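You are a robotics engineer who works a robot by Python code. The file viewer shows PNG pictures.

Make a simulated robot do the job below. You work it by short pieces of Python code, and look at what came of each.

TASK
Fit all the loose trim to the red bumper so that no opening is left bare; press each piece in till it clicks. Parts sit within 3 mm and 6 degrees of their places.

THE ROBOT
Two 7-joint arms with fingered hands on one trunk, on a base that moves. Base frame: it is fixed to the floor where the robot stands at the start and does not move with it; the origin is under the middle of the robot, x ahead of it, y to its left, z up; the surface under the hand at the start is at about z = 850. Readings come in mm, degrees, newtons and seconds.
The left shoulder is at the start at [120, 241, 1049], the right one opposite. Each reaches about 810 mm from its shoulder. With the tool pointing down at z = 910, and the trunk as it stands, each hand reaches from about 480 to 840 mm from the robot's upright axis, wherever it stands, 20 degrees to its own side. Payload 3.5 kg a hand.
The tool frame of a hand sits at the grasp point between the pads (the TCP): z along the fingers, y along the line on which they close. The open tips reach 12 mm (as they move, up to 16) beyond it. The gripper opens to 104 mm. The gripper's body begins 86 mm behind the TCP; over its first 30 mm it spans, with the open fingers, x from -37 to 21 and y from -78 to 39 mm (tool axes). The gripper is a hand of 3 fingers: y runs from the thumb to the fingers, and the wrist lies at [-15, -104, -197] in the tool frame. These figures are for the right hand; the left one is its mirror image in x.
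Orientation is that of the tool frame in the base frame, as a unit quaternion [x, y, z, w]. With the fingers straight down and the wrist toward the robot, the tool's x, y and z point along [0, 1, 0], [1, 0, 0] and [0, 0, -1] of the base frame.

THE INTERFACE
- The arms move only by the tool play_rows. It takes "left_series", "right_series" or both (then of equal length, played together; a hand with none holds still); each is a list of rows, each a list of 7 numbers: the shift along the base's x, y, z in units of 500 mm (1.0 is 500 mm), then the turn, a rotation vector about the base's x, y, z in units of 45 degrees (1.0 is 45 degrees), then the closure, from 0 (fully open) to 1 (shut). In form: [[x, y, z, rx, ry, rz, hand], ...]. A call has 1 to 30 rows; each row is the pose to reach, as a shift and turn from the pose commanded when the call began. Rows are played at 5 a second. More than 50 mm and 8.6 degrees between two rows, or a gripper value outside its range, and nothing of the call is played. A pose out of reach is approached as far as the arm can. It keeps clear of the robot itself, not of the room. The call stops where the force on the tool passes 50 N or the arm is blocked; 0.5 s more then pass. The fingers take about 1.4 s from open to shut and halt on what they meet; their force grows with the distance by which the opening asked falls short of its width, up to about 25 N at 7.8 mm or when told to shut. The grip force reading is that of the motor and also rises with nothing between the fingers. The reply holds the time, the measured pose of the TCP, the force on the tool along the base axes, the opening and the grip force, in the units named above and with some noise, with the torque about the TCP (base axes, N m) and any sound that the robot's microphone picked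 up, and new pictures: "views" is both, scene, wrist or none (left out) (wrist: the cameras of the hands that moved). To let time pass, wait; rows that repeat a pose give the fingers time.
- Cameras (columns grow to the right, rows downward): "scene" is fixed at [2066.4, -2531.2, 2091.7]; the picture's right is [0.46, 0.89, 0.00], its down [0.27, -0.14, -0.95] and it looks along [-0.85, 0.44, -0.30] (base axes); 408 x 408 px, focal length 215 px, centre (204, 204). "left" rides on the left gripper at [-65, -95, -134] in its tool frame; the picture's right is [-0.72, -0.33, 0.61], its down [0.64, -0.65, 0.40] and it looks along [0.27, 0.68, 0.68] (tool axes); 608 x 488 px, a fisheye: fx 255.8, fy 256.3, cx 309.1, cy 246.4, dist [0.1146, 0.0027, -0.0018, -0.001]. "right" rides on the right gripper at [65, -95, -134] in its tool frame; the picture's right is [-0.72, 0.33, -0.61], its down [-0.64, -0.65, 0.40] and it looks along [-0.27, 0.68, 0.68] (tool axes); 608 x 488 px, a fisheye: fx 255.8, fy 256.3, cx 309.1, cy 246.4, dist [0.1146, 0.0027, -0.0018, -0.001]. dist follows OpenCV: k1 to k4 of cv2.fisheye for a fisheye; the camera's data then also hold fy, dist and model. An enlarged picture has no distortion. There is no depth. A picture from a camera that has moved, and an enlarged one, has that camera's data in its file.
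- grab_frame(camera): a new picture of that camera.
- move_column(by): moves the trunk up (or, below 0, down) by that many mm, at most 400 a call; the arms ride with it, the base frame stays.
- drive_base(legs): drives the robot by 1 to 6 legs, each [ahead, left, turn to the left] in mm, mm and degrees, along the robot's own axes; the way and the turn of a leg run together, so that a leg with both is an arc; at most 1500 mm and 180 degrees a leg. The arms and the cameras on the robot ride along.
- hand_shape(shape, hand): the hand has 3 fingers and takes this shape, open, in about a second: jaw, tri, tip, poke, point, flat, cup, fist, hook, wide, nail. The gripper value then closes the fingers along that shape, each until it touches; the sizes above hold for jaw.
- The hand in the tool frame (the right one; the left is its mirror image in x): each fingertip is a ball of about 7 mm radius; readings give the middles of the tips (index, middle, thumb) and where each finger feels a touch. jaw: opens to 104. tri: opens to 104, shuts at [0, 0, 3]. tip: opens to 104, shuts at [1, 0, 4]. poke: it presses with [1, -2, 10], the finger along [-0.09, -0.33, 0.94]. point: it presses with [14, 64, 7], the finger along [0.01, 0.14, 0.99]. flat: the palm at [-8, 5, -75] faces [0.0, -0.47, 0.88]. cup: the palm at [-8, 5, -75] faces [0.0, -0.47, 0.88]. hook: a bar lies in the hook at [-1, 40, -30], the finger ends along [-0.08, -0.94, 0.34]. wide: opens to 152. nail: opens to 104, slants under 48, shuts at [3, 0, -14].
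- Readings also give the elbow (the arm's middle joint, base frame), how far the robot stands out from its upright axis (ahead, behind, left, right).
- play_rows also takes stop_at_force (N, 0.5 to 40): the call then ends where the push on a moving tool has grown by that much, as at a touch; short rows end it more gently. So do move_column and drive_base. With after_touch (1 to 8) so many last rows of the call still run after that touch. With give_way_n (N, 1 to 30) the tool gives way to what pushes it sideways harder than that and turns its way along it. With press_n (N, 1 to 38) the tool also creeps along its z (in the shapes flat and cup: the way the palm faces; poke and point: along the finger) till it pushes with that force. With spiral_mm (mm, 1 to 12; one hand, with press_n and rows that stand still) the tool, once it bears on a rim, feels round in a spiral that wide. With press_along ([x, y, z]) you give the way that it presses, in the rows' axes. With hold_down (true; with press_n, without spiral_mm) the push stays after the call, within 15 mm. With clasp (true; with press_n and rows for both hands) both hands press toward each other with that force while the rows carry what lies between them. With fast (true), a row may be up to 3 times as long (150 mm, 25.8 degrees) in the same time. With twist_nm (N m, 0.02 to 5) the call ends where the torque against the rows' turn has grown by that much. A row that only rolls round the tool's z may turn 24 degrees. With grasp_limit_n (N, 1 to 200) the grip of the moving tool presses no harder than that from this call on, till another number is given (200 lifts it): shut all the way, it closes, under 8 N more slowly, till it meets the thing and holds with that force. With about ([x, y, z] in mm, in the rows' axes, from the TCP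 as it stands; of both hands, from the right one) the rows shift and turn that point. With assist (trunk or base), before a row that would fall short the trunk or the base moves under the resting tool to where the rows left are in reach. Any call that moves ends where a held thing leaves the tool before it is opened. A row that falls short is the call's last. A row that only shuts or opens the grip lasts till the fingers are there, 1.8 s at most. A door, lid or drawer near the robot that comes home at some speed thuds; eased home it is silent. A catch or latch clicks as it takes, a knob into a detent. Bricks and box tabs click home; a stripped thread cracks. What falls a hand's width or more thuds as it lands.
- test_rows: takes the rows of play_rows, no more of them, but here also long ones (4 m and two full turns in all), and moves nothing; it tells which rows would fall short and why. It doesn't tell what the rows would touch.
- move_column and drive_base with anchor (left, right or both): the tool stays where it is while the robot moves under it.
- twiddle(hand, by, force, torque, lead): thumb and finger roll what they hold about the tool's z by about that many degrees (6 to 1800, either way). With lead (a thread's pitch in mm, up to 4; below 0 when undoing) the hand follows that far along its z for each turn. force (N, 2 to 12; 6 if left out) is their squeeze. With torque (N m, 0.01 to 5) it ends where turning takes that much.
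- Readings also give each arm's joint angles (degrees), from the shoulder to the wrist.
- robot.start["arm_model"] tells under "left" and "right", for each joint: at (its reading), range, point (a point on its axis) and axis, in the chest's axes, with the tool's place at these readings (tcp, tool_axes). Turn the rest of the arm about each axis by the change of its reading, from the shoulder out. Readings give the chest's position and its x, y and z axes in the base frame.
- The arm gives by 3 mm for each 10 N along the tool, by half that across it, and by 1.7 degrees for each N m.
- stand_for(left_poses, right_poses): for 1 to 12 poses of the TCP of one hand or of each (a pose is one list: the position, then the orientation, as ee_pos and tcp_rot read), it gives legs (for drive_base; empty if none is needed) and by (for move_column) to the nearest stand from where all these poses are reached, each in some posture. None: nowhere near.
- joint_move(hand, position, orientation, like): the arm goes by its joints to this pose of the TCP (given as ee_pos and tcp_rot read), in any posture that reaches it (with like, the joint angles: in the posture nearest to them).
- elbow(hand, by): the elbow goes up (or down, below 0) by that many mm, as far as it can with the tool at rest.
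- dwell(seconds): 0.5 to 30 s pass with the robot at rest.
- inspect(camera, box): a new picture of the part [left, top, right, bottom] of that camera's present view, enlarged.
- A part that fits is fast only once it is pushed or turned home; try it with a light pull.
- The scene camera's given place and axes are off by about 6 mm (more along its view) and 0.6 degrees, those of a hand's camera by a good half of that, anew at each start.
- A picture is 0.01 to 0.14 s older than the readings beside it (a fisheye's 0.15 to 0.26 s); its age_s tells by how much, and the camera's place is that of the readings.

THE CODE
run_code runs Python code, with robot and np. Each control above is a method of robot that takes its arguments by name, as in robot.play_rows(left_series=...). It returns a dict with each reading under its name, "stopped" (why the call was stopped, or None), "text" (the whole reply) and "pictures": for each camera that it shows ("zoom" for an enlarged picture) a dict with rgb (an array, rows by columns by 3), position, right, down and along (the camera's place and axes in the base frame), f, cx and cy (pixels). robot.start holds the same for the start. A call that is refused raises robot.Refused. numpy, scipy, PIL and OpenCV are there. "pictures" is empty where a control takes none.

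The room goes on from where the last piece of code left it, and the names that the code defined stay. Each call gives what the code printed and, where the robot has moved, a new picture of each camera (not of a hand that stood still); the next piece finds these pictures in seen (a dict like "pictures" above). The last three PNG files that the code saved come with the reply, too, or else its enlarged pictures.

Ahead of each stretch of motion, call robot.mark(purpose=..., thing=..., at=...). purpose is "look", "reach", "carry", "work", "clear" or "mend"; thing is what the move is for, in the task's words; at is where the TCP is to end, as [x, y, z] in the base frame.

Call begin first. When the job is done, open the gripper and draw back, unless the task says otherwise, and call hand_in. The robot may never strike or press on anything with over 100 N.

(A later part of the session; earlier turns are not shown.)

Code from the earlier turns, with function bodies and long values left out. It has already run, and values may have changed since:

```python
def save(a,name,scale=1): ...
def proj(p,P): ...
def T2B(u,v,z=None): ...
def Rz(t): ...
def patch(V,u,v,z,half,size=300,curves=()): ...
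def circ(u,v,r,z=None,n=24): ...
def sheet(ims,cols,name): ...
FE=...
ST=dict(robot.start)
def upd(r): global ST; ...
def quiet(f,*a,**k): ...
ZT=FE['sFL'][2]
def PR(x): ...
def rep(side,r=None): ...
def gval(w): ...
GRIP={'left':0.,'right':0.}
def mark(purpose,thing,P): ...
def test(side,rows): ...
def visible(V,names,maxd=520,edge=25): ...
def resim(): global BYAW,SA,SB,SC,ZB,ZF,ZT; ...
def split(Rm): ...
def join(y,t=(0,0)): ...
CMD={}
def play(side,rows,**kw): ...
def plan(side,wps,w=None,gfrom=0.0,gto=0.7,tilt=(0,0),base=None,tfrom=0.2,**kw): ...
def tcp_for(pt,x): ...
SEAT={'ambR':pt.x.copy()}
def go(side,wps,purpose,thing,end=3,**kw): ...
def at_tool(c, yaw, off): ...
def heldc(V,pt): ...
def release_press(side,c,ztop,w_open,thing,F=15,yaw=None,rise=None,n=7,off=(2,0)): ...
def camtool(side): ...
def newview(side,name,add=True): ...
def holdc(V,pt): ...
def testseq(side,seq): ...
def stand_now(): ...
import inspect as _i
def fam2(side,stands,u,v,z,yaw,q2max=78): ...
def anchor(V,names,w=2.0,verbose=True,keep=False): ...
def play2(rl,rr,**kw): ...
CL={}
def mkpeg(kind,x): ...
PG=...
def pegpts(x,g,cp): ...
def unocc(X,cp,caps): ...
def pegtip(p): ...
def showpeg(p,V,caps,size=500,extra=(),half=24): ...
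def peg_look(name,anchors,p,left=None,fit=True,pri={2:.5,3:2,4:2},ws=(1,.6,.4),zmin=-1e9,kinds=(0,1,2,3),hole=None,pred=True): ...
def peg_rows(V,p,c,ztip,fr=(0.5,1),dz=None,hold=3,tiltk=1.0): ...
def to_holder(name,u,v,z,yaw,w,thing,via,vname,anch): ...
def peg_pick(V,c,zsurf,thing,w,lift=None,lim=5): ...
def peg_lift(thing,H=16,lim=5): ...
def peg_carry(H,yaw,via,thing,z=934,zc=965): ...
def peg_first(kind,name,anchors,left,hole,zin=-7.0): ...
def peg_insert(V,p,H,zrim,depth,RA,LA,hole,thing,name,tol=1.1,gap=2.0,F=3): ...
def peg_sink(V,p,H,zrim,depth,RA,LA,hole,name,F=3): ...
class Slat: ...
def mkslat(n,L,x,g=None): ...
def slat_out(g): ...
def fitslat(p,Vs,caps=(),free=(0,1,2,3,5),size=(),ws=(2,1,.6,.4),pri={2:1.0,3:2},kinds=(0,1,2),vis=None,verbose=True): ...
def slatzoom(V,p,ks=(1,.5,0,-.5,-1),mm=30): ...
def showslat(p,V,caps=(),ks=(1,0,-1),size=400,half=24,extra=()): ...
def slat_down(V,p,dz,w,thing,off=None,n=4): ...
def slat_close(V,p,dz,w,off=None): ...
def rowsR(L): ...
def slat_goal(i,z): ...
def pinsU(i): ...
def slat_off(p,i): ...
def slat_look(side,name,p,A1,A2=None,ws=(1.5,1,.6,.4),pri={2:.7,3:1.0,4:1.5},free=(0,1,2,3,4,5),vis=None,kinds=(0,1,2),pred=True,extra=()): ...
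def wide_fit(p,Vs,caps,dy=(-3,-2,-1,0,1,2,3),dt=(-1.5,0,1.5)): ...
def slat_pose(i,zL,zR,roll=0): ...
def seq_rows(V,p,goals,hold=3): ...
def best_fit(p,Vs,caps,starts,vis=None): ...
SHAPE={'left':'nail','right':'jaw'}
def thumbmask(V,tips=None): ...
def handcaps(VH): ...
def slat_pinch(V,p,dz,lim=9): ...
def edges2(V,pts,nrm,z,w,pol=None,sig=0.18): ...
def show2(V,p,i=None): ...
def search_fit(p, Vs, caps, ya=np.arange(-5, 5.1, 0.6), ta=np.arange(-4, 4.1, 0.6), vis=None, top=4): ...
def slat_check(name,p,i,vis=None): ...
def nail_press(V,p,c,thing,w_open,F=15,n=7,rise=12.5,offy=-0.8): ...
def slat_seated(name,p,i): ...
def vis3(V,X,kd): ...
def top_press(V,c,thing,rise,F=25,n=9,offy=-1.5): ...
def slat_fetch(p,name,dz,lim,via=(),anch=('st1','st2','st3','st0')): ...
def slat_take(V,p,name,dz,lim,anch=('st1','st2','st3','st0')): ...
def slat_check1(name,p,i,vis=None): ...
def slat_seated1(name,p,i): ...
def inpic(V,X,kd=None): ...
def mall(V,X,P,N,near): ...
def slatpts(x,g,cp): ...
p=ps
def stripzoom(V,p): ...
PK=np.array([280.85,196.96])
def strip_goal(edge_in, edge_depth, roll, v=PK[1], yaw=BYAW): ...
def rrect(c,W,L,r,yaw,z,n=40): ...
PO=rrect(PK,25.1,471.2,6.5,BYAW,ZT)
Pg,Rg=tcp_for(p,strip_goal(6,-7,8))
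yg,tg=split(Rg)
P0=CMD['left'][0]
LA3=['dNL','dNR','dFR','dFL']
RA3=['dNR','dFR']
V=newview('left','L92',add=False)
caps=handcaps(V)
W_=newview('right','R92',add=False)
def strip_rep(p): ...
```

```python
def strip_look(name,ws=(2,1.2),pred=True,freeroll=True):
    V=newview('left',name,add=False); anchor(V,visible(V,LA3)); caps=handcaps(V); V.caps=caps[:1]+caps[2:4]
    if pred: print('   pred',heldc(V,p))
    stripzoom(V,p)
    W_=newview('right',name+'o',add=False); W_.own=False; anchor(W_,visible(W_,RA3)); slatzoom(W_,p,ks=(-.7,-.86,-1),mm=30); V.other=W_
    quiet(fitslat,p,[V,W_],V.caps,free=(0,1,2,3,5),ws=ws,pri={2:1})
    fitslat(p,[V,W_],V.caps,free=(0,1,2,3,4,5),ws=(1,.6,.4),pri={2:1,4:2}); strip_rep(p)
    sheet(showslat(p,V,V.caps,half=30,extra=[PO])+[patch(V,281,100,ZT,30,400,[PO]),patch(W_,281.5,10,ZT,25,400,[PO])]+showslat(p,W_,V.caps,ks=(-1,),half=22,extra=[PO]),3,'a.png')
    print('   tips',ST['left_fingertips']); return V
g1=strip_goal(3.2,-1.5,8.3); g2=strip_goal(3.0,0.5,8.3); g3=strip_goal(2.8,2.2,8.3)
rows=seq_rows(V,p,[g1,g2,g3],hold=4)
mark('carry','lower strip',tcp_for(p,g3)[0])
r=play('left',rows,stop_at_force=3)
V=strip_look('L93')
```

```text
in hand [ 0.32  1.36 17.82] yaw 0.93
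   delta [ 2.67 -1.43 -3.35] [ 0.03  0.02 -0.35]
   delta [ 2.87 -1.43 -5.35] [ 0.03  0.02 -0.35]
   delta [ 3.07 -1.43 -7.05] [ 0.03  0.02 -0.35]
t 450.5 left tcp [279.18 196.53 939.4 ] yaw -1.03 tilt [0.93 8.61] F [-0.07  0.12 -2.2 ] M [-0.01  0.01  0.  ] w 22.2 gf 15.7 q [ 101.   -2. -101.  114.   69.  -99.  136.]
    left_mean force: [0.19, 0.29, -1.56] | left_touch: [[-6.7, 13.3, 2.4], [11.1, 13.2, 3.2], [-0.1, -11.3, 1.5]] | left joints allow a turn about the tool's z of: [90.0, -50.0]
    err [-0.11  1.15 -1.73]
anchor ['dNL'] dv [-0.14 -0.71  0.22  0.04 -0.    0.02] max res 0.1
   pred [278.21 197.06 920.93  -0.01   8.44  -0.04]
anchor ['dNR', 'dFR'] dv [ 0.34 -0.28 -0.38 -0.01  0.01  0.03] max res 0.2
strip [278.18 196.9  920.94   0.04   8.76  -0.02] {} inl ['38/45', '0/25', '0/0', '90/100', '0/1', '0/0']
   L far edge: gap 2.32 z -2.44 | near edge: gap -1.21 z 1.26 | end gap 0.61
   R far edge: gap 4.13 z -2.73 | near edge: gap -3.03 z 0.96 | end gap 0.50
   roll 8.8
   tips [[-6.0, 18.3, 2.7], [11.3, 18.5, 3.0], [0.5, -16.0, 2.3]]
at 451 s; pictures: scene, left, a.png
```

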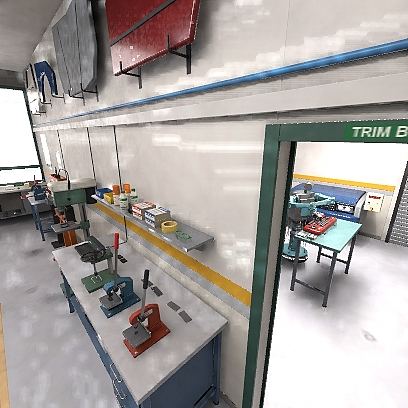

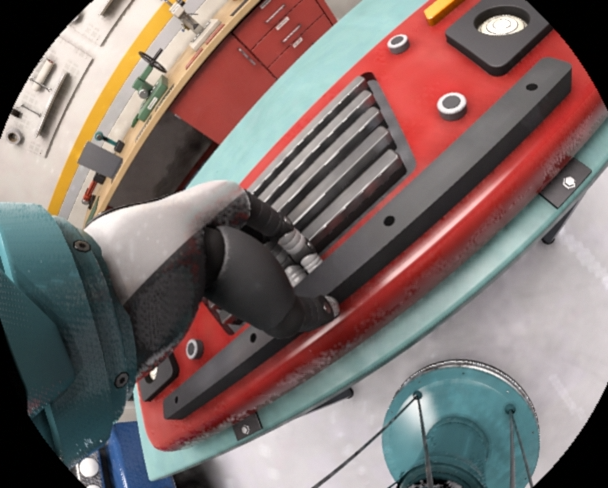

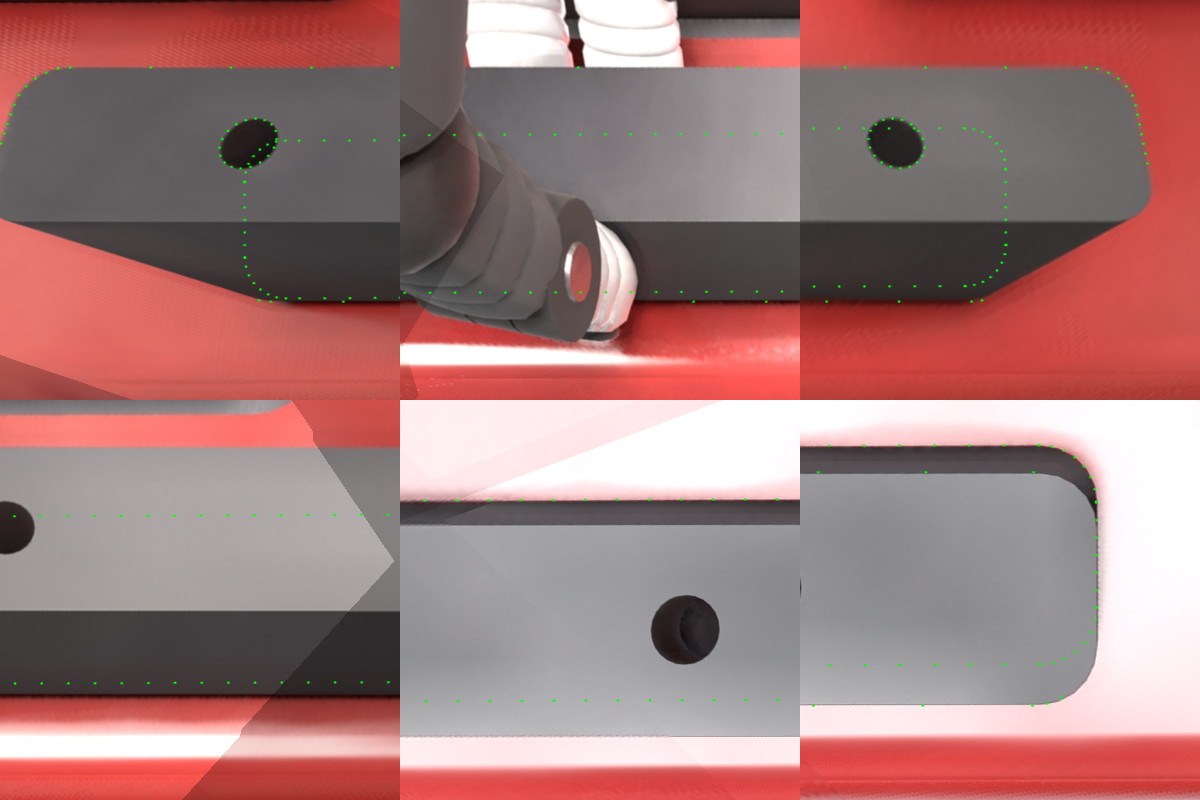

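```python
gs=[strip_goal(1.2,3.0,8.8),strip_goal(-.4,3.4,8.8),strip_goal(-.6,3.4,7.5),strip_goal(-.6,3.5,5),strip_goal(-.3,4.2,2.5),strip_goal(.2,5.0,1)]
rows=seq_rows(V,p,gs,hold=4)
mark('work','lower strip',tcp_for(p,gs[-1])[0])
r=play('left',rows,stop_at_force=10)
V=strip_look('L94')
```

```text
in hand [ 0.16  1.34 17.81] yaw 0.95
   delta [ 2.04  0.07 -0.41] [-0.01  0.04  0.22]
   delta [ 3.64  0.07 -0.81] [-0.01  0.04  0.22]
   delta [ 3.4   0.07 -1.05] [-0.01 -1.26  0.22]
   delta [ 2.56  0.07 -1.65] [-0.01 -3.76  0.22]
   delta [ 1.45  0.07 -2.89] [-0.02 -6.26  0.22]
   delta [ 0.47  0.07 -4.03] [-0.02 -7.76  0.22]
t 452.7 left tcp [278.86 195.79 934.7 ] yaw -0.75 tilt [1.16 1.13] F [ 0.62  0.34 -1.1 ] M [ 0.    0.01 -0.02] w 22.2 gf 16.0 q [  95.   -5. -101.  115.   61. -109.  138.]
    left_mean force: [0.03, 0.13, -1.14] | left_touch: [[-5.2, 13.0, 3.0], [10.1, 13.3, 3.7], [0.2, -10.7, 1.7]] | left joints allow a turn about the tool's z of: [100.0, -40.0]
    err [-0.9   0.35 -2.4 ]
anchor ['dNL', 'dNR', 'dFR'] dv [-0.27 -0.69  0.37  0.04  0.02  0.07] max res 0.6
   pred [280.5  196.29 917.59   0.31   1.23   0.11]
anchor ['dNR', 'dFR'] dv [ 0.29 -0.24 -0.48 -0.01  0.    0.03] max res 0.2
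strip [280.55 196.43 917.52   0.23   1.13   0.24] {} inl ['38/38', '10/15', '0/0', '109/113', '3/4', '0/0']
   L far edge: gap 0.81 z -3.44 | near edge: gap 0.02 z -2.97 | end gap 1.08
   R far edge: gap 0.61 z -5.35 | near edge: gap 0.21 z -4.88 | end gap 0.02
   roll 1.1
   tips [[-6.0, 18.3, 2.7], [11.3, 18.5, 3.0], [0.5, -16.0, 2.3]]
at 453 s; pictures: scene, left, a.png
```

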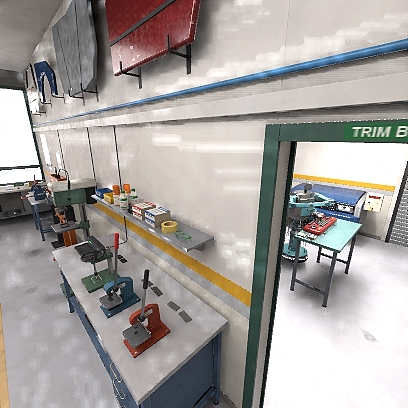

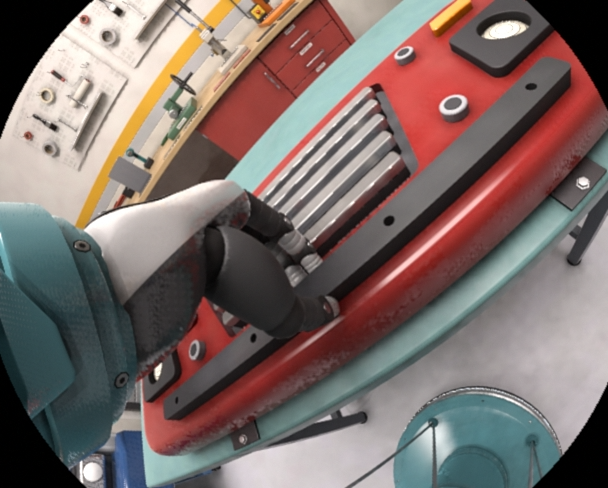

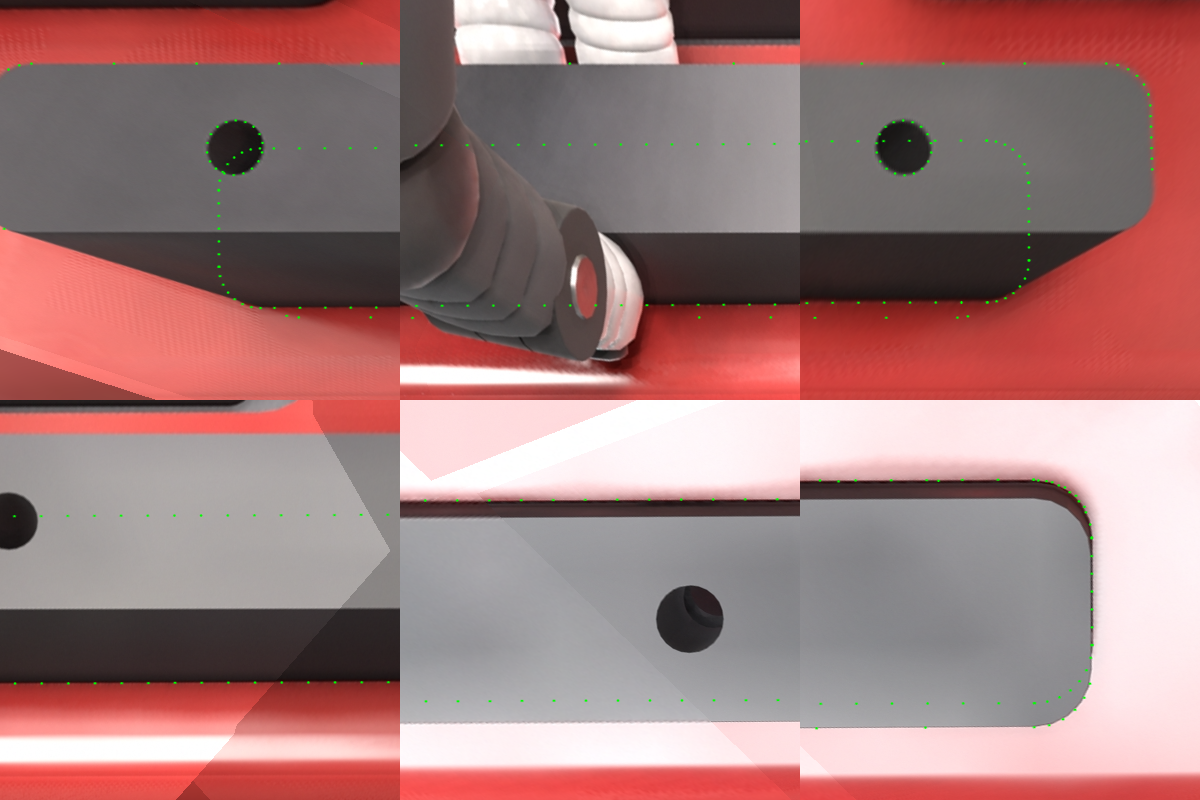

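```python
g=[280.85,196.9,ZT-5.7,0,0.3,BYAW]
rows=seq_rows(V,p,[g],hold=2); l=rows[-1]
rows+=[l[:6]+[gval(26)],l[:6]+[gval(33)]]+[l[:6]+[gval(33)]]*3
mark('work','lower strip',tcp_for(p,g)[0])
r=play('left',rows)
p.x=np.array([280.85,196.96,ZF+1.2,0,0,BYAW])
V=strip_look('L95',ws=(2.5,1.5,1),pred=False); print(p.x[2]-ZF)
```

```text
in hand [ 0.29  1.4  17.88] yaw 1.02
   delta [ 0.04  0.55 -1.55] [-0.23 -0.83 -0.03]
t 455.2 left tcp [279.47 196.45 933.2 ] yaw -0.75 tilt [0.92 0.11] F [1.26 0.04 1.  ] M [-0.01 -0.02 -0.03] w 32.8 gf 0.1 q [  94.   -5. -101.  115.   59. -111.  138.]
    left_mean force: [-0.17, 0.22, 0.4] | left_touch: [[-9.9, 24.1, 11.7], -, -] | left joints allow a turn about the tool's z of: [100.0, -40.0]
    err [-0.33  0.45 -2.35]
anchor ['dNL', 'dNR', 'dFR'] dv [ 0.46 -0.98 -0.49  0.02  0.08  0.03] max res 0.8
anchor ['dNR', 'dFR'] dv [ 0.3  -0.24 -0.37 -0.01  0.01  0.03] max res 0.2
strip [280.81 196.84 909.46  -0.    -0.1    0.22] {} inl ['39/39', '0/0', '0/0', '113/118', '0/1', '0/0']
   L far edge: gap 0.51 z -12.20 | near edge: gap 0.31 z -12.24 | end gap 0.67
   R far edge: gap 0.39 z -12.20 | near edge: gap 0.43 z -12.24 | end gap 0.43
   roll -0.1
   tips [[-5.1, 24.1, 3.4], [10.9, 23.4, 4.1], [-0.6, -20.9, 2.3]]
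-0.21944395604032252
at 455 s; pictures: scene, left, a.png
```

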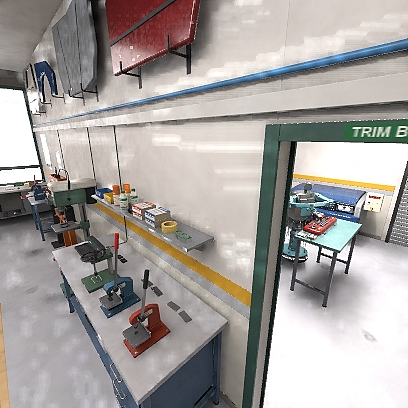

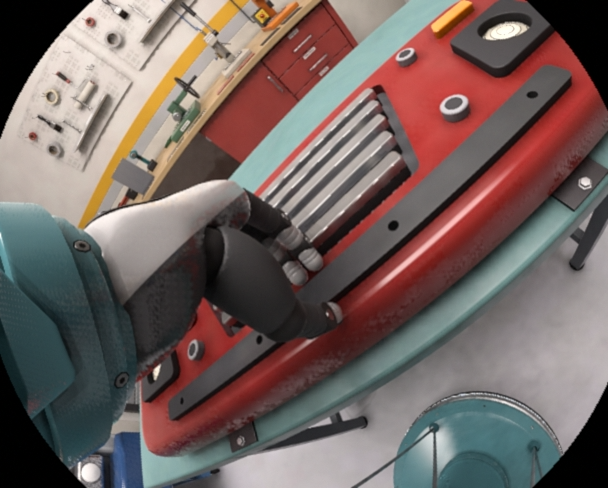

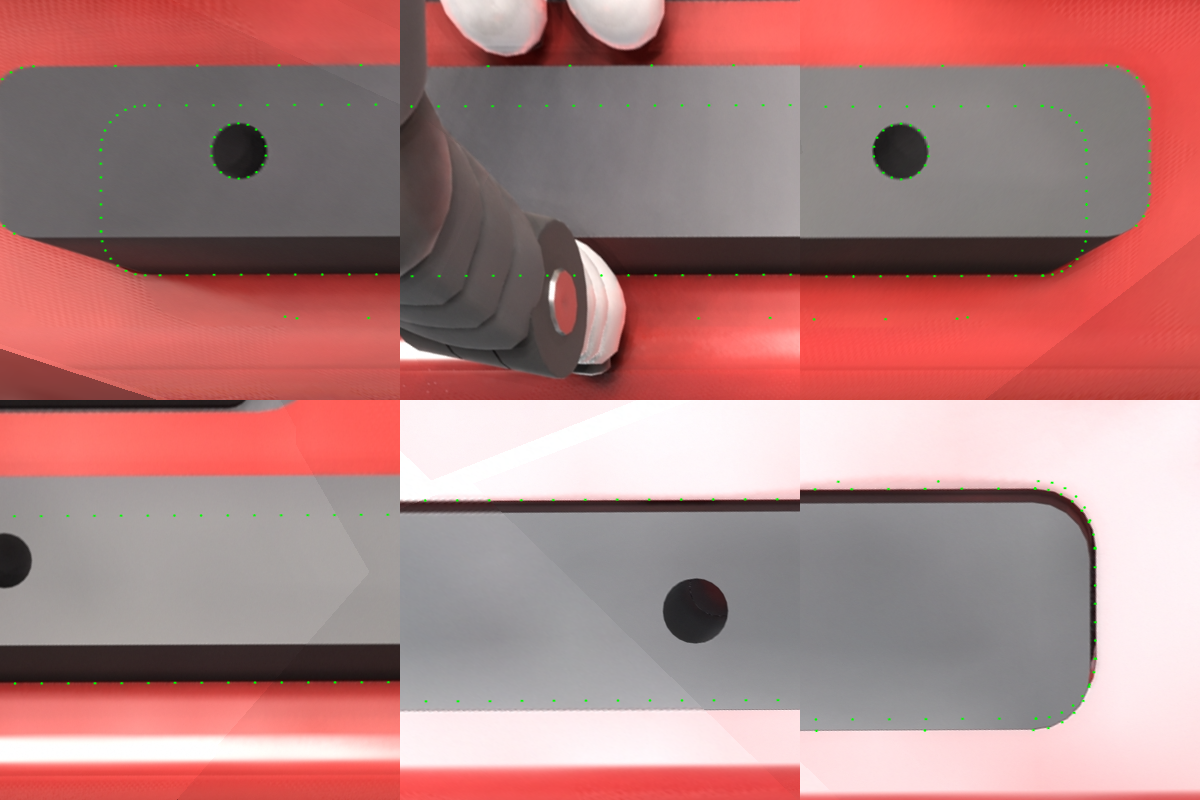

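```python
print(r['text'][-400:])
r=release_press('left',[280.85,196.9,0],930.0,33,'lower strip',F=22,n=7,off=(2.5,1.5))
print([ (k,v) for k,v in r.items() if 'sound' in k or 'micro' in k])
p.x=np.array([280.85,196.96,ZF,0,0,BYAW])
V=strip_look('L96',ws=(1.5,1),pred=False); print(p.x[2]-ZF)
```

```text
.5, 58.3, -80.7, 98.3, 73.9, -64.1, 27.0]
right_elbow: [83.6, -167.2, 1193.7]
left joints allow a turn about the tool's z of: [100.0, -40.0]
trunk travel left (down, up): [-294.0, 460.0]
robot x, y, heading: [-134.9, 331.4, -4.1]
stands out: [637.0, 240.0, 297.0, 550.0]
chest position: [-85.8, 329.1, 1200.7]
chest axes: [[0.9889, -0.0683, -0.1319], [0.0689, 0.9976, 0.0], [0.1316, -0.0091, 0.9913]]
t 458.2 left tcp [277.86 195.26 943.1 ] yaw -0.75 tilt [0.49 0.5 ] F [-0.8 -0.6  0.4] M [-0.02 -0.02 -0.01] w 0.0 gf 25.3 q [  95.   -5.  -99.  116.   60. -112.  138.]
    left joints allow a turn about the tool's z of: [100.0, -40.0]
    err [-1.47  0.84 -1.4 ]
t 459.8 left tcp [278.59 195.25 941.  ] yaw -0.75 tilt [-0.07  0.09] F [-0.35  0.94 22.2 ] M [-0.12 -0.05 -0.04] w 0.0 gf 25.3 q [  94.   -4. -100.  116.   59. -111.  138.]
    left_mean force: [-0.41, 0.46, 17.84] | left joints allow a turn about the tool's z of: [100.0, -40.0]
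    err [-0.74  0.84 -3.5 ]
[]
anchor ['dNL', 'dNR', 'dFR'] dv [ 0.3  -0.66 -0.   -0.04  0.03  0.01] max res 0.5
anchor ['dNR', 'dFR'] dv [-0.7   0.64 -0.22 -0.05 -0.04 -0.  ] max res 0.2
strip [280.74 196.87 909.51  -0.03   0.03   0.2 ] {} inl ['36/36', '0/0', '0/0', '120/120', '1/2', '0/0']
   L far edge: gap 0.47 z -12.29 | near edge: gap 0.35 z -12.27 | end gap 0.63
   R far edge: gap 0.57 z -12.07 | near edge: gap 0.25 z -12.06 | end gap 0.47
   roll 0.0
   tips [[-5.9, 2.1, 2.5], [8.3, 1.1, 2.8], [1.1, -2.0, 2.7]]
-0.1725274915403361
at 460 s; pictures: scene, left, a.png
```

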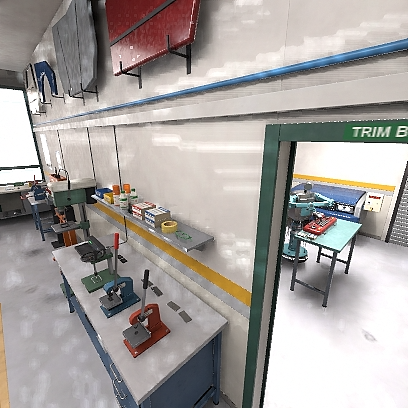

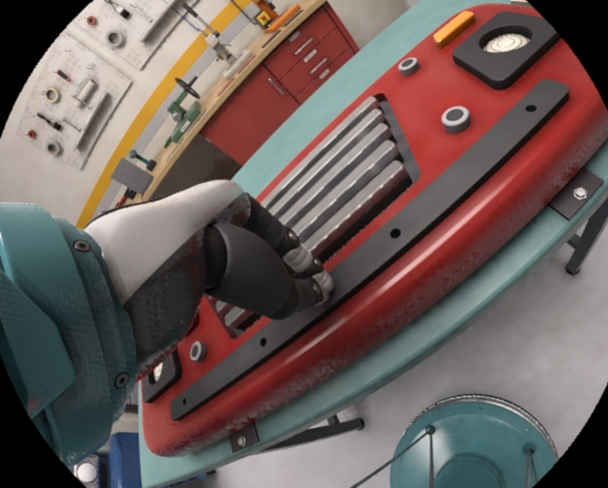

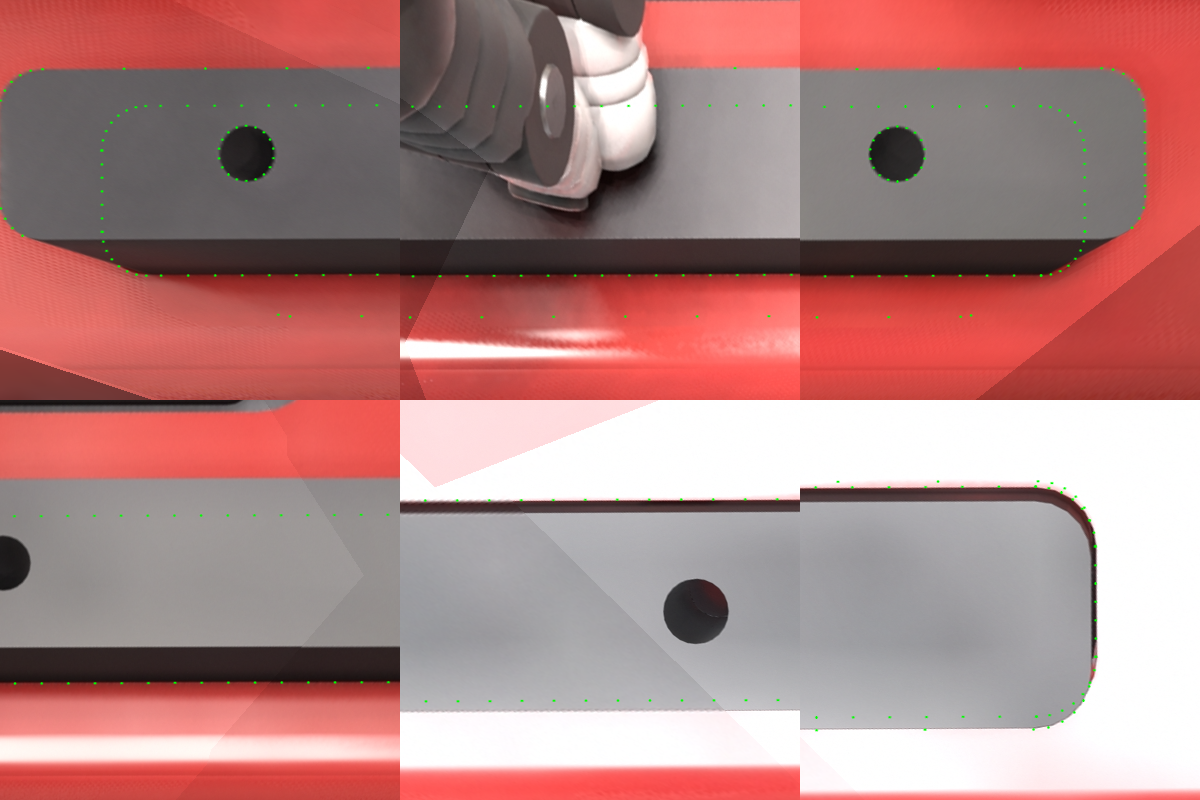

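```python
SEAT['strip']=p.x.copy()
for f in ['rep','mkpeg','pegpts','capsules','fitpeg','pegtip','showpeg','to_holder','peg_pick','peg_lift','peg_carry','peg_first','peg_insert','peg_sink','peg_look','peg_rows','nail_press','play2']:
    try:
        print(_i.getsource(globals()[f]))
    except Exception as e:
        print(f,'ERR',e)
print(PG, CL)
```

```text
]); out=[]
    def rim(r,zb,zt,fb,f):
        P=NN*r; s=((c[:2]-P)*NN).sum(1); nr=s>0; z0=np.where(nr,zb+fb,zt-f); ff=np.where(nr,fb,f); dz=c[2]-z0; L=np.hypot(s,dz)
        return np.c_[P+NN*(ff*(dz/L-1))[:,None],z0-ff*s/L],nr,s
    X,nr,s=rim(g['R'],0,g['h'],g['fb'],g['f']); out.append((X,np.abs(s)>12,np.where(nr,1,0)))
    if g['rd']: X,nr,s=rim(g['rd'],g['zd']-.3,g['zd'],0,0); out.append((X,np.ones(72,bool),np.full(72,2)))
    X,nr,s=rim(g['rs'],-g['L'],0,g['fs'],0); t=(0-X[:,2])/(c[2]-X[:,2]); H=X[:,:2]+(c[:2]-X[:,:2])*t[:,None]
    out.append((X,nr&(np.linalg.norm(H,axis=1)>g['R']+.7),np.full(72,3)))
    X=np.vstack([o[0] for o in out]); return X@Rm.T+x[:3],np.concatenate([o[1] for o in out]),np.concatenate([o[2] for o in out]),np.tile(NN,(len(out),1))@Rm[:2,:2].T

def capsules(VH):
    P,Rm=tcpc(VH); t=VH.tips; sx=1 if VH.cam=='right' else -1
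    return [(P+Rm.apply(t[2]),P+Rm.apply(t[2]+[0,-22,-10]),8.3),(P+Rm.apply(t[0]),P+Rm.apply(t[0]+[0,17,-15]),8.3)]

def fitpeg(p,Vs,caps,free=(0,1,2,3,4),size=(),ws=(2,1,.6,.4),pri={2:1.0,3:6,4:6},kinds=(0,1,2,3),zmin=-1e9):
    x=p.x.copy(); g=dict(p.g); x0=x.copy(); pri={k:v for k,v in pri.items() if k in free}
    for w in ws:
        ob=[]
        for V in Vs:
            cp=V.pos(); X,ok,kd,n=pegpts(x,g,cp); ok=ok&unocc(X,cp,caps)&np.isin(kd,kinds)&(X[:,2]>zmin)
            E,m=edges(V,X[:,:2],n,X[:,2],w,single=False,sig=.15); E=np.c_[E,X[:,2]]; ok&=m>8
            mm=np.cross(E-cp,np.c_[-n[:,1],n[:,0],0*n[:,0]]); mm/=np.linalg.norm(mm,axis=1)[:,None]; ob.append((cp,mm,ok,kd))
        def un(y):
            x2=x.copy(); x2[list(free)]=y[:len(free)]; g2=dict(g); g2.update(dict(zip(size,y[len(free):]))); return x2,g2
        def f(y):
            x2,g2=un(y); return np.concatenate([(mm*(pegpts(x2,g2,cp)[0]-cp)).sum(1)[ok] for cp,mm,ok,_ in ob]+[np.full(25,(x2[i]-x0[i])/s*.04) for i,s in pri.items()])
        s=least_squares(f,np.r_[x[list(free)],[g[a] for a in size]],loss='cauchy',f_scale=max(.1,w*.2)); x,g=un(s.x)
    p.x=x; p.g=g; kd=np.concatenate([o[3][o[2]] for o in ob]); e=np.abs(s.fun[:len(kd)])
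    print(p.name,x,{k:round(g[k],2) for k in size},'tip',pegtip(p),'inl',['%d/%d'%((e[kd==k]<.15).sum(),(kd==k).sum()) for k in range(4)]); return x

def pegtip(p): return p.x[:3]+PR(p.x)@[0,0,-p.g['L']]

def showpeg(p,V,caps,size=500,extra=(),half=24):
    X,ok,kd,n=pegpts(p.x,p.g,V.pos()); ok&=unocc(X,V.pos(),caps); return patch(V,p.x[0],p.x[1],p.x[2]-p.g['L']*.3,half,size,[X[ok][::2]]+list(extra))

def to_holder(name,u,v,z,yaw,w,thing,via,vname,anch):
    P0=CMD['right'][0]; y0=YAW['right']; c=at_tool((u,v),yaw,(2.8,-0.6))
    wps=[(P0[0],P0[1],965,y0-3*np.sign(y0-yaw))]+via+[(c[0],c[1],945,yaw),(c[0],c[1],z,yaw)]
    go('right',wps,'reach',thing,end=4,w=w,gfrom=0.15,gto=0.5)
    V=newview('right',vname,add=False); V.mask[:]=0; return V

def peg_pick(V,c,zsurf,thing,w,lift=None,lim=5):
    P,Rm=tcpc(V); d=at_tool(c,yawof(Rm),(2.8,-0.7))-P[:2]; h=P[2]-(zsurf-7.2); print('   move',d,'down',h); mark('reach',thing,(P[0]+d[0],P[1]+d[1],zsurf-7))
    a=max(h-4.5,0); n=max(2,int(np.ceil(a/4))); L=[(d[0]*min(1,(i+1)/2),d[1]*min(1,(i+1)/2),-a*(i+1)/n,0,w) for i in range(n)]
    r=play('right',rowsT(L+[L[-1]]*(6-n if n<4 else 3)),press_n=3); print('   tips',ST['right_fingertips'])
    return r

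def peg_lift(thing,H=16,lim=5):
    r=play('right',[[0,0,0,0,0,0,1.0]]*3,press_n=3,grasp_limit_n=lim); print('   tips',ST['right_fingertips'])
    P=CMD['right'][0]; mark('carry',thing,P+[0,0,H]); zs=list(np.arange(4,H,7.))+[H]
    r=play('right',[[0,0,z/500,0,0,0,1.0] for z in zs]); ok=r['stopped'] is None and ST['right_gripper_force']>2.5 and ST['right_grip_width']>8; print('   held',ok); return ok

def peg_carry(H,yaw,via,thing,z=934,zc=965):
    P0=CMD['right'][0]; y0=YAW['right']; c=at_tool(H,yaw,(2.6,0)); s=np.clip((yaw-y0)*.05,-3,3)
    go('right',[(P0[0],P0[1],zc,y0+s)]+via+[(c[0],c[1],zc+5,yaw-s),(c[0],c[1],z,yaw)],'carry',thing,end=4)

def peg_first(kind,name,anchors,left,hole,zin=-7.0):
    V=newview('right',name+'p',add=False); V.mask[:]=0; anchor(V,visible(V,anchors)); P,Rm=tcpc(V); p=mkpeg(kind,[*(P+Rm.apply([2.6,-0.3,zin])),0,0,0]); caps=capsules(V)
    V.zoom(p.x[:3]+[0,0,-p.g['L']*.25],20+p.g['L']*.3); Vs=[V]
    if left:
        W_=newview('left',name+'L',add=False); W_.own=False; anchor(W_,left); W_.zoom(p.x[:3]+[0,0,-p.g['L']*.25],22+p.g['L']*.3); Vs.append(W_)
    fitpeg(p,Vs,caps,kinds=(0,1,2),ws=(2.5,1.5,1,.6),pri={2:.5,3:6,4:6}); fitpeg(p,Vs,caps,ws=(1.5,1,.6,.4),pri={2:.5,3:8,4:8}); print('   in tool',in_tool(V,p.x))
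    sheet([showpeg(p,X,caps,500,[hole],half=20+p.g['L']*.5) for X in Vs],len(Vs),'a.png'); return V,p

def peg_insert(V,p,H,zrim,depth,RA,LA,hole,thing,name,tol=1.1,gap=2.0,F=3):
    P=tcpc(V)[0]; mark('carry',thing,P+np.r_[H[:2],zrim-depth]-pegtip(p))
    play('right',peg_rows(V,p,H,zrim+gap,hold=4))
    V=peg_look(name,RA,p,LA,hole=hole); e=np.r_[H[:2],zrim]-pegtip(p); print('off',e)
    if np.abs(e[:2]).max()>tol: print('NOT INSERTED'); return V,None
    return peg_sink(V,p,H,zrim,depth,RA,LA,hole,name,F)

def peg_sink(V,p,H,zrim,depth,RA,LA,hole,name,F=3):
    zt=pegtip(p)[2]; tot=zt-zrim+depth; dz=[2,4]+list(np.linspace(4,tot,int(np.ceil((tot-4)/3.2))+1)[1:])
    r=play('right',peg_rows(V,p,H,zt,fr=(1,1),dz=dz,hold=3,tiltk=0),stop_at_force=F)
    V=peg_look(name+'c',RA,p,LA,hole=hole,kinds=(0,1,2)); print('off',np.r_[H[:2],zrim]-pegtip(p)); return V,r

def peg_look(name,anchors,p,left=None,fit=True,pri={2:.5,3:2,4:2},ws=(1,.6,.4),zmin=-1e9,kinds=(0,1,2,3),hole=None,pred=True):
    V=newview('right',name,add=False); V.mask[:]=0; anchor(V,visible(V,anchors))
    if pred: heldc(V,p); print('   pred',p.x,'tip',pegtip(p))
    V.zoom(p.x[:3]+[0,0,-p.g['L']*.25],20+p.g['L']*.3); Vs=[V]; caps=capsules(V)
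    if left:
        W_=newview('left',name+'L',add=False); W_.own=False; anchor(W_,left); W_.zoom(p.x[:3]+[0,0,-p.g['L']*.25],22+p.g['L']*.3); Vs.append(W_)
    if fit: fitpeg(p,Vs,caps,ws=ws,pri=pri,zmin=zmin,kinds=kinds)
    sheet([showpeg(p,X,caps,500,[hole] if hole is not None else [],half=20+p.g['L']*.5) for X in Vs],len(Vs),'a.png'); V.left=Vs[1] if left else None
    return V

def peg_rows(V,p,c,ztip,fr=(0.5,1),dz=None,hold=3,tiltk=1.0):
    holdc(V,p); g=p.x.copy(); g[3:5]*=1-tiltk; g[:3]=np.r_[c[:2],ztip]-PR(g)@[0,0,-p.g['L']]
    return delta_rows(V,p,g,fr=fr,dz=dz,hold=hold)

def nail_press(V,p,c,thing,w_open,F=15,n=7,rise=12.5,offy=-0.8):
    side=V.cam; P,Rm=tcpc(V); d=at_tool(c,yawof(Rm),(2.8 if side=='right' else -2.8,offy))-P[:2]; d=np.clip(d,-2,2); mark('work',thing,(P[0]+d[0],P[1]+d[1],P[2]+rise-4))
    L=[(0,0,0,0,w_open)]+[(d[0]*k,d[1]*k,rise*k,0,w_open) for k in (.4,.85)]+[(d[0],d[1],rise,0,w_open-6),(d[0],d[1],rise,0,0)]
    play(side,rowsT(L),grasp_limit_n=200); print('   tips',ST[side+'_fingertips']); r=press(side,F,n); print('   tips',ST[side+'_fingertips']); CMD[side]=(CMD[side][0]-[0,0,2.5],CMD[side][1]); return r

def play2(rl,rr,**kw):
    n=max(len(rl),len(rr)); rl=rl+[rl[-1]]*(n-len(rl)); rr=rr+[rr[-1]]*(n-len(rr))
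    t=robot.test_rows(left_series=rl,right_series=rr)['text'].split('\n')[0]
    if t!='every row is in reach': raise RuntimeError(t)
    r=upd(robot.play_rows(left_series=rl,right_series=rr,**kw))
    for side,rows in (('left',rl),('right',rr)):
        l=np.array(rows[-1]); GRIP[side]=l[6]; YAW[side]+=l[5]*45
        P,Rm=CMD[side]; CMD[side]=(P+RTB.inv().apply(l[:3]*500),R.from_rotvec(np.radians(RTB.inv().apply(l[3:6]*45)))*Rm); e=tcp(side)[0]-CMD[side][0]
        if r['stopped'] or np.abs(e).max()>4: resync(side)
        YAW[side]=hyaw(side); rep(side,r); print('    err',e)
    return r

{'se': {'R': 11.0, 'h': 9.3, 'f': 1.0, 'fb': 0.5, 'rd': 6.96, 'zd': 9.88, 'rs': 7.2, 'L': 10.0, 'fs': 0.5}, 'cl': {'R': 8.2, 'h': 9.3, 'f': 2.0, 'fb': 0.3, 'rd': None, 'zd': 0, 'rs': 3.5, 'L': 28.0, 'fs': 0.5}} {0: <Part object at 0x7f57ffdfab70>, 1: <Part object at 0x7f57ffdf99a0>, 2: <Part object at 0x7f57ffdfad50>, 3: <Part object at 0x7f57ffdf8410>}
at 460 s; pictures: none, as the robot has not moved
```

```python
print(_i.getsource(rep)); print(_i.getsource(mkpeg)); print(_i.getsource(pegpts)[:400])
for k in CL: print(k,CL[k].x,{a:b for a,b in CL[k].__dict__.items() if a in ('h','name')})
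W_=V.other; ims=[]
for k in range(4):
    c=CL[k].x[:3]; z=W_.zoom(c+[0,0,3],22)
    ims.append(patch(W_,c[0],c[1],c[2],22,400))
sheet(ims,4,'a.png'); print(W_.pos())
c=proj(W_.full,T2B(421,-283,880)); print(c)
z=robot.inspect(camera='right',box=[int(c[0]-55),int(c[1]-50),int(c[0]+55),int(c[1]+50)]); save(z['pictures']['zoom']['rgb'],'b.png')
```

```text
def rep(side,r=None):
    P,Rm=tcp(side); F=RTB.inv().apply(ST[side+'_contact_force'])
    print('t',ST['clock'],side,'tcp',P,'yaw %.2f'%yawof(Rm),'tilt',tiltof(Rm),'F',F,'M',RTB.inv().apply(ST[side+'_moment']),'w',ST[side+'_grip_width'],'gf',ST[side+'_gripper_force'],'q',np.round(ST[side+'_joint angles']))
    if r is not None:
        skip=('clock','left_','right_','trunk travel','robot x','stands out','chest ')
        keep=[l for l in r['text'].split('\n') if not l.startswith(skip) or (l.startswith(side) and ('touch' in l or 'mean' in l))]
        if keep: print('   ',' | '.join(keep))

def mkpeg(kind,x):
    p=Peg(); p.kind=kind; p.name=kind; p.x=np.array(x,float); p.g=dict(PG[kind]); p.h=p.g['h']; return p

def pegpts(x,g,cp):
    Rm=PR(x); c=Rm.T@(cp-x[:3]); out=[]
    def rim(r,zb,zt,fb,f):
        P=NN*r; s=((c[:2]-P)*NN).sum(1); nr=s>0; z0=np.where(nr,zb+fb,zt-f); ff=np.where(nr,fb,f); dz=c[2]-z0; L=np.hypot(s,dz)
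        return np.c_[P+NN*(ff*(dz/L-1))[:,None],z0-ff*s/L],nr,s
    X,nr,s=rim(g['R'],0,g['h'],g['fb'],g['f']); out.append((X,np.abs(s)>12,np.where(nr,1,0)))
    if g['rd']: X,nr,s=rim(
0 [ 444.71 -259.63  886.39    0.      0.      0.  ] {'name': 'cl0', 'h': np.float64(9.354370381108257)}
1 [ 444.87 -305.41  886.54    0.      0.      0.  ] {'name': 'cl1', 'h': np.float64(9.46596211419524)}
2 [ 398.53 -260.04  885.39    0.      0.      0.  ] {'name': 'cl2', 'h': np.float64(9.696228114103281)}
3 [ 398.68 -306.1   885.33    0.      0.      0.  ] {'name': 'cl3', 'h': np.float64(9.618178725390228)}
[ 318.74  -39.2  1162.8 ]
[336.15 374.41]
at 460 s; pictures: a.png, b.png
```

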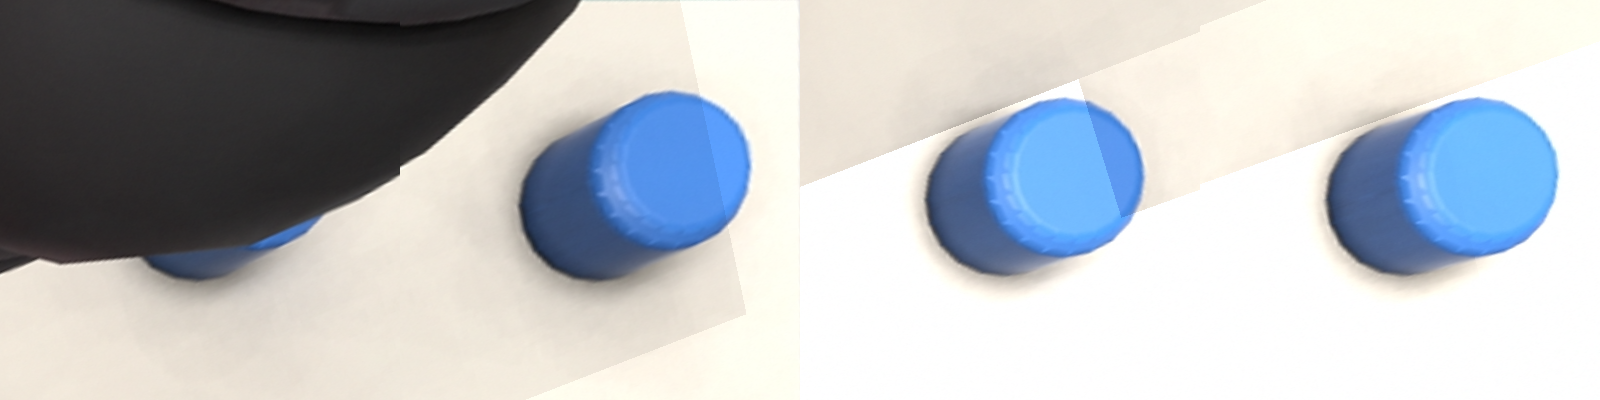

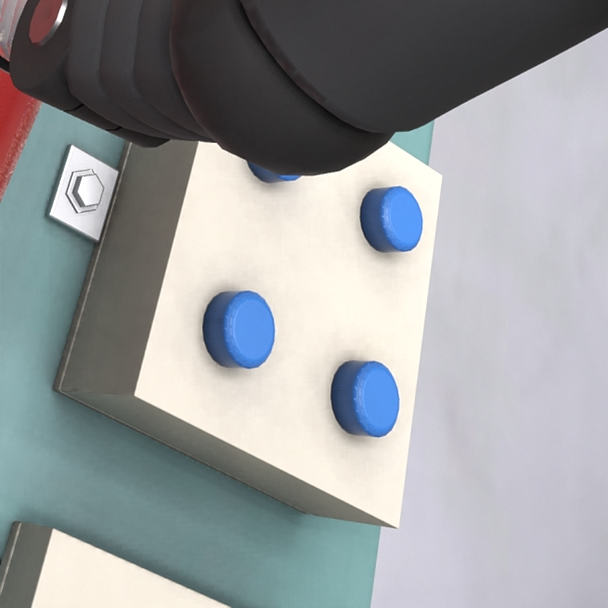

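```python
HO=[p.x[:3]+PR(p.x)@[0,v,0] for v in p.g['holes']]; HO=[np.r_[h[:2],929.7] for h in HO]; print(HO)
def campx(side,P,Rm,X):
    pc,rc=camtool(side); c=np.array(P,float)+Rm.apply(pc); w=(Rm*rc).inv().apply(np.array(X,float)-c); th=np.arctan2(np.hypot(w[:,0],w[:,1]),w[:,2]); td=th*(1+.1146*th**2+.0027*th**4); r=np.hypot(w[:,0],w[:,1])
    return np.c_[309+256*td*w[:,0]/r,246+256*td*w[:,1]/r],c
for P,y,t in (((385,690,1090),-40,(0,0)),((450,560,1050),-60,(0,0)),((450,520,1050),-70,(0,0)),((470,480,1080),-70,(0,0)),((450,500,1080),-60,(0,-15)),((430,500,1050),-50,(-15,-10))):
    px,c=campx('left',P,join(y,t),HO+[FE['dNR'][:3],FE['dNL'][:3],FE['dFL'][:3],FE['dFR'][:3]]); print(P,y,t,c.round(),px.round().astype(int).tolist())
```

```text
[array([280.05, 396.95, 929.7 ]), array([280.51, 263.87, 929.7 ]), array([280.97, 129.88, 929.7 ]), array([281.42,  -3.2 , 929.7 ])]
(385, 690, 1090) -40 (0, 0) [ 269.  707. 1225.] [[514, 127], [509, 71], [504, 32], [499, 5], [479, 16], [482, 113], [412, 142], [435, 22]]
(450, 560, 1050) -60 (0, 0) [ 347.  615. 1185.] [[512, 152], [475, 89], [449, 51], [431, 27], [415, 41], [466, 143], [390, 197], [368, 58]]
(450, 520, 1050) -70 (0, 0) [ 358.  593. 1185.] [[495, 166], [447, 107], [415, 72], [393, 50], [379, 66], [448, 163], [378, 226], [334, 87]]
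(470, 480, 1080) -70 (0, 0) [ 378.  553. 1215.] [[530, 200], [477, 130], [439, 89], [413, 63], [399, 79], [481, 193], [409, 257], [351, 99]]
(450, 500, 1080) -60 (0, -15) [ 331.  583. 1185.] [[560, 230], [520, 156], [492, 115], [472, 89], [456, 104], [510, 219], [426, 275], [410, 121]]
(430, 500, 1050) -50 (-15, -10) [ 330.  577. 1177.] [[526, 274], [512, 193], [498, 144], [489, 114], [468, 124], [482, 249], [386, 277], [418, 125]]
at 460 s; pictures: none, as the robot has not moved
```

```python
S=stand_now(); print(S)
ys=np.arange(-75,106,15); print('yaw   ',ys)
for col in (S[3],S[3]-40):
    G_=np.array([[S[0],S[1],S[2],col]])
    for n,(u,v,z) in {'cl2':(398.5,-260,878),'cl3':(398.7,-306,878),'cl0':(444.7,-260,878),'cl1':(444.9,-305,878),'c3':(281.4,-3,923),'c2':(281,130,923),'c1':(280.5,264,923),'c0':(280,397,923)}.items():
        print(int(col),n,[int(min(fam2('right',G_,u,v,z,y)[0],fam2('right',G_,u,v,z+45,y)[0])) for y in ys])
P0=CMD['left'][0]
for goal in ((470,520,1020,-72),(450,560,1050,-60)):
    rows=plan('left',[(P0[0],P0[1],985,-3),goal],w=30,end=3); print(len(rows),test('left',rows))
    px,c=campx('left',goal[:3],join(goal[3]),HO+[h+[0,0,40] for h in HO]+[FE['dNR'][:3],FE['dNL'][:3],FE['dFL'][:3],FE['dFR'][:3]]); print(c.round(),px.round().astype(int).tolist())
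for y in (-30,-15,0): print(y,testseq('right',[(398,-260,960,y),(398,-260,878,y),(398,-306,878,y),(445,-260,878,y),(445,-306,878,y),(445,-306,975,y)]))
```

```text
[-34.6  356.13 -20.7  146.44]
yaw    [-75 -60 -45 -30 -15   0  15  30  45  60  75  90 105]
146 cl2 [39, 45, 45, 45, 37, 25, 11, -4, -20, -35, -49, -60, -68]
146 cl3 [24, 30, 31, 26, 17, 5, -9, -25, -41, -56, -69, -80, -87]
146 cl0 [17, 24, 27, 25, 18, 7, -7, -22, -38, -54, -68, -80, -89]
146 cl1 [3, 9, 11, 7, 0, -11, -26, -42, -58, -73, -87, -98, -99]
146 c3 [14, 8, 5, 3, 4, 6, 11, 17, 23, 30, 36, 37, 34]
146 c2 [4, 13, 7, 3, 0, 0, 1, 5, 10, 16, 23, 29, 35]
146 c1 [0, 8, 4, 3, 4, 7, 7, 8, 11, 15, 21, 28, 35]
146 c0 [-13, -10, -6, -2, -5, -5, -1, 4, 12, 20, 25, 24, 21]
106 cl2 [35, 40, 42, 40, 38, 37, 23, 7, -9, -24, -38, -49, -57]
106 cl3 [37, 41, 41, 38, 29, 17, 1, -14, -30, -45, -58, -69, -76]
106 cl0 [30, 37, 40, 37, 30, 19, 4, -11, -27, -43, -57, -69, -77]
106 cl1 [15, 22, 23, 20, 11, 0, -14, -31, -47, -62, -76, -87, -95]
106 c3 [2, 5, 1, 0, 0, 3, 7, 13, 19, 26, 33, 33, 32]
106 c2 [4, 10, 4, 0, -2, -3, -1, 2, 7, 13, 19, 25, 32]
106 c1 [-2, 3, 0, -1, 0, 2, 4, 5, 8, 12, 18, 24, 31]
106 c0 [-13, -11, -8, -4, -9, -10, -6, 0, 7, 15, 23, 24, 21]
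16 left hand would fall short: row 6, 7, 8, 9, 10 (row 6: joint 4 at its end (1 is at the shoulder); short by 8.0 mm and 1.0 degrees; another posture of the arm reaches the last pose; with assist the robot looks for a place from which the rows are in reach)
[ 381.  596. 1155.] [[502, 137], [446, 84], [410, 55], [386, 38], [498, 108], [437, 60], [401, 35], [377, 21], [373, 53], [451, 138], [379, 208], [327, 76]]
17 left hand would fall short: row 6, 7, 8, 9, 10, 11, 12, 13, 14, 15, 16, 17 (row 6: joint 4 at its end (1 is at the shoulder); short by 18.0 mm and 2.0 degrees; another posture of the arm reaches the last pose; with assist the robot looks for a place from which the rows are in reach)
[ 347.  615. 1185.] [[512, 152], [475, 89], [449, 51], [431, 27], [510, 125], [469, 65], [442, 31], [424, 10], [415, 41], [466, 143], [390, 197], [368, 58]]
-30 every row is in reach
-15 every row is in reach
0 right hand would fall short: row 5, 6 (row 5: the arm is stretched; short by 19.0 mm and 0.0 degrees; another posture of the arm reaches the last pose; with assist the robot looks for a place from which the rows are in reach)
at 460 s; pictures: scene
```

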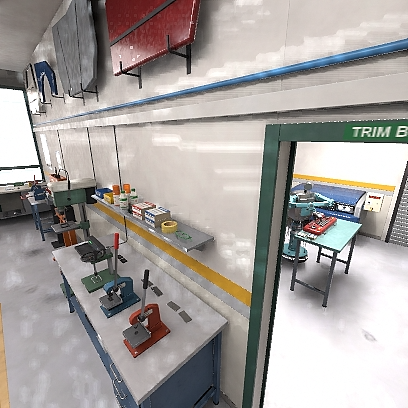

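```python
P0=CMD['left'][0]; print(P0)
for via,goal in (([],(520,540,1010,-72)),([],(520,520,1030,-75)),([(430,300,985,-15)],(520,540,1030,-72)),([(430,300,985,-15)],(500,560,1020,-70)),([],(560,520,1030,-80))):
    rows=plan('left',[(P0[0],P0[1],975,-2)]+via+[goal],w=30,end=3); print(len(rows),test('left',rows))
    px,c=campx('left',goal[:3],join(goal[3]),HO+[h+[0,0,40] for h in HO]+[FE['dNR'][:3],FE['dNL'][:3],FE['dFL'][:3],FE['dFR'][:3]]); print('  ',c.round(),px.round().astype(int).tolist())
```

```text
[278.64 195.11 934.34]
17 every row is in reach
   [ 431.  616. 1145.] [[531, 99], [468, 56], [428, 32], [401, 19], [528, 66], [460, 30], [419, 12], [393, 2], [388, 33], [479, 101], [410, 169], [342, 57]]
17 every row is in reach
   [ 435.  600. 1165.] [[531, 120], [466, 74], [424, 49], [396, 35], [529, 90], [459, 50], [415, 30], [387, 19], [384, 49], [480, 122], [416, 192], [338, 73]]
19 every row is in reach
   [ 431.  616. 1165.] [[532, 113], [472, 67], [432, 42], [405, 27], [530, 83], [465, 43], [424, 22], [397, 11], [393, 41], [482, 114], [416, 180], [346, 64]]
19 every row is in reach
   [ 408.  633. 1155.] [[514, 107], [460, 62], [425, 37], [401, 22], [510, 76], [452, 38], [416, 18], [393, 6], [388, 36], [465, 108], [397, 171], [342, 58]]
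17 every row is in reach
   [ 482.  607. 1165.] [[537, 98], [467, 63], [421, 45], [389, 34], [535, 68], [460, 39], [412, 26], [381, 19], [379, 48], [489, 104], [435, 172], [334, 74]]
at 460 s; pictures: scene
```

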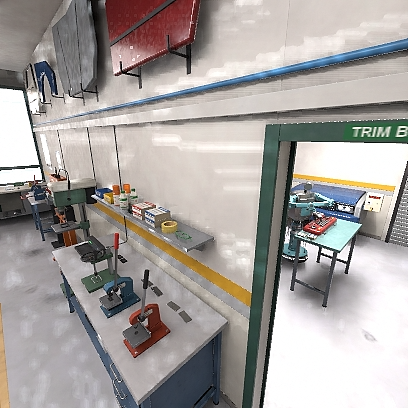

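```python
mark('reach','clip',(398.5,-260,892))
r=upd(robot.hand_shape(shape='nail',hand='right')); SHAPE['right']='nail'; GRIP['right']=0.0
P0=CMD['left'][0]; rl=plan('left',[(P0[0],P0[1],975,-2),(520,520,1040,-78)],w=30,end=3,gfrom=.25,gto=.8)
yaw=-15; c=at_tool(CL[2].x,yaw,(2.8,-0.6))
rr=plan('right',[(c[0],c[1]+4,965,yaw),(c[0],c[1],892.5,yaw)],w=27,gfrom=0,gto=.55,end=4,acc=9)
print(len(rl),len(rr))
r=play2(rl,rr)
V=newview('right','R97',add=False); V.mask[:]=0
print(visible(V,['dNR','dFR','dNL']), ST['right_fingertips'])
for k in range(4): V.zoom(CL[k].x[:3]+[0,0,4],24)
sheet([patch(V,*CL[k].x[:2],885.5,24,400,[circ(CL[k].x[0],CL[k].x[1],8.3)] if 0 else []) for k in range(4)],4,'a.png')
```

```text
17 14
t 464.4 left tcp [ 520.47  520.08 1036.  ] yaw -77.89 tilt [ 0.67 -0.48] F [ 0.27 -0.5   0.6 ] M [-0.03  0.02  0.01] w 29.9 gf 0.1 q [ 117.   79. -105.  104.  115.  -62.  -38.]
    left_mean force: [-0.08, 0.39, 0.03] | left joints allow a turn about the tool's z of: [140.0, -200.0] | right joints allow a turn about the tool's z of: [110.0, -40.0]
    err [ 0.47  0.08 -4.  ]
t 464.4 right tcp [ 398.55 -265.53  894.3 ] yaw -14.98 tilt [-0.1  -0.06] F [ 0.35 -0.21 -0.6 ] M [-0.02 -0.01  0.02] w 27.0 gf 0.2 q [ 80.  58. -82.  69.  79. -43.   8.]
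    right_mean force: [-0.02, 0.03, 0.03] | left joints allow a turn about the tool's z of: [140.0, -200.0] | right joints allow a turn about the tool's z of: [110.0, -40.0]
    err [ 0.17 -2.62  1.8 ]
[] [[1.9, 21.4, -14.4], [-9.6, -3.5, -46.8], [2.3, -20.7, -15.2]]
at 464 s; pictures: scene, right, left, a.png
```

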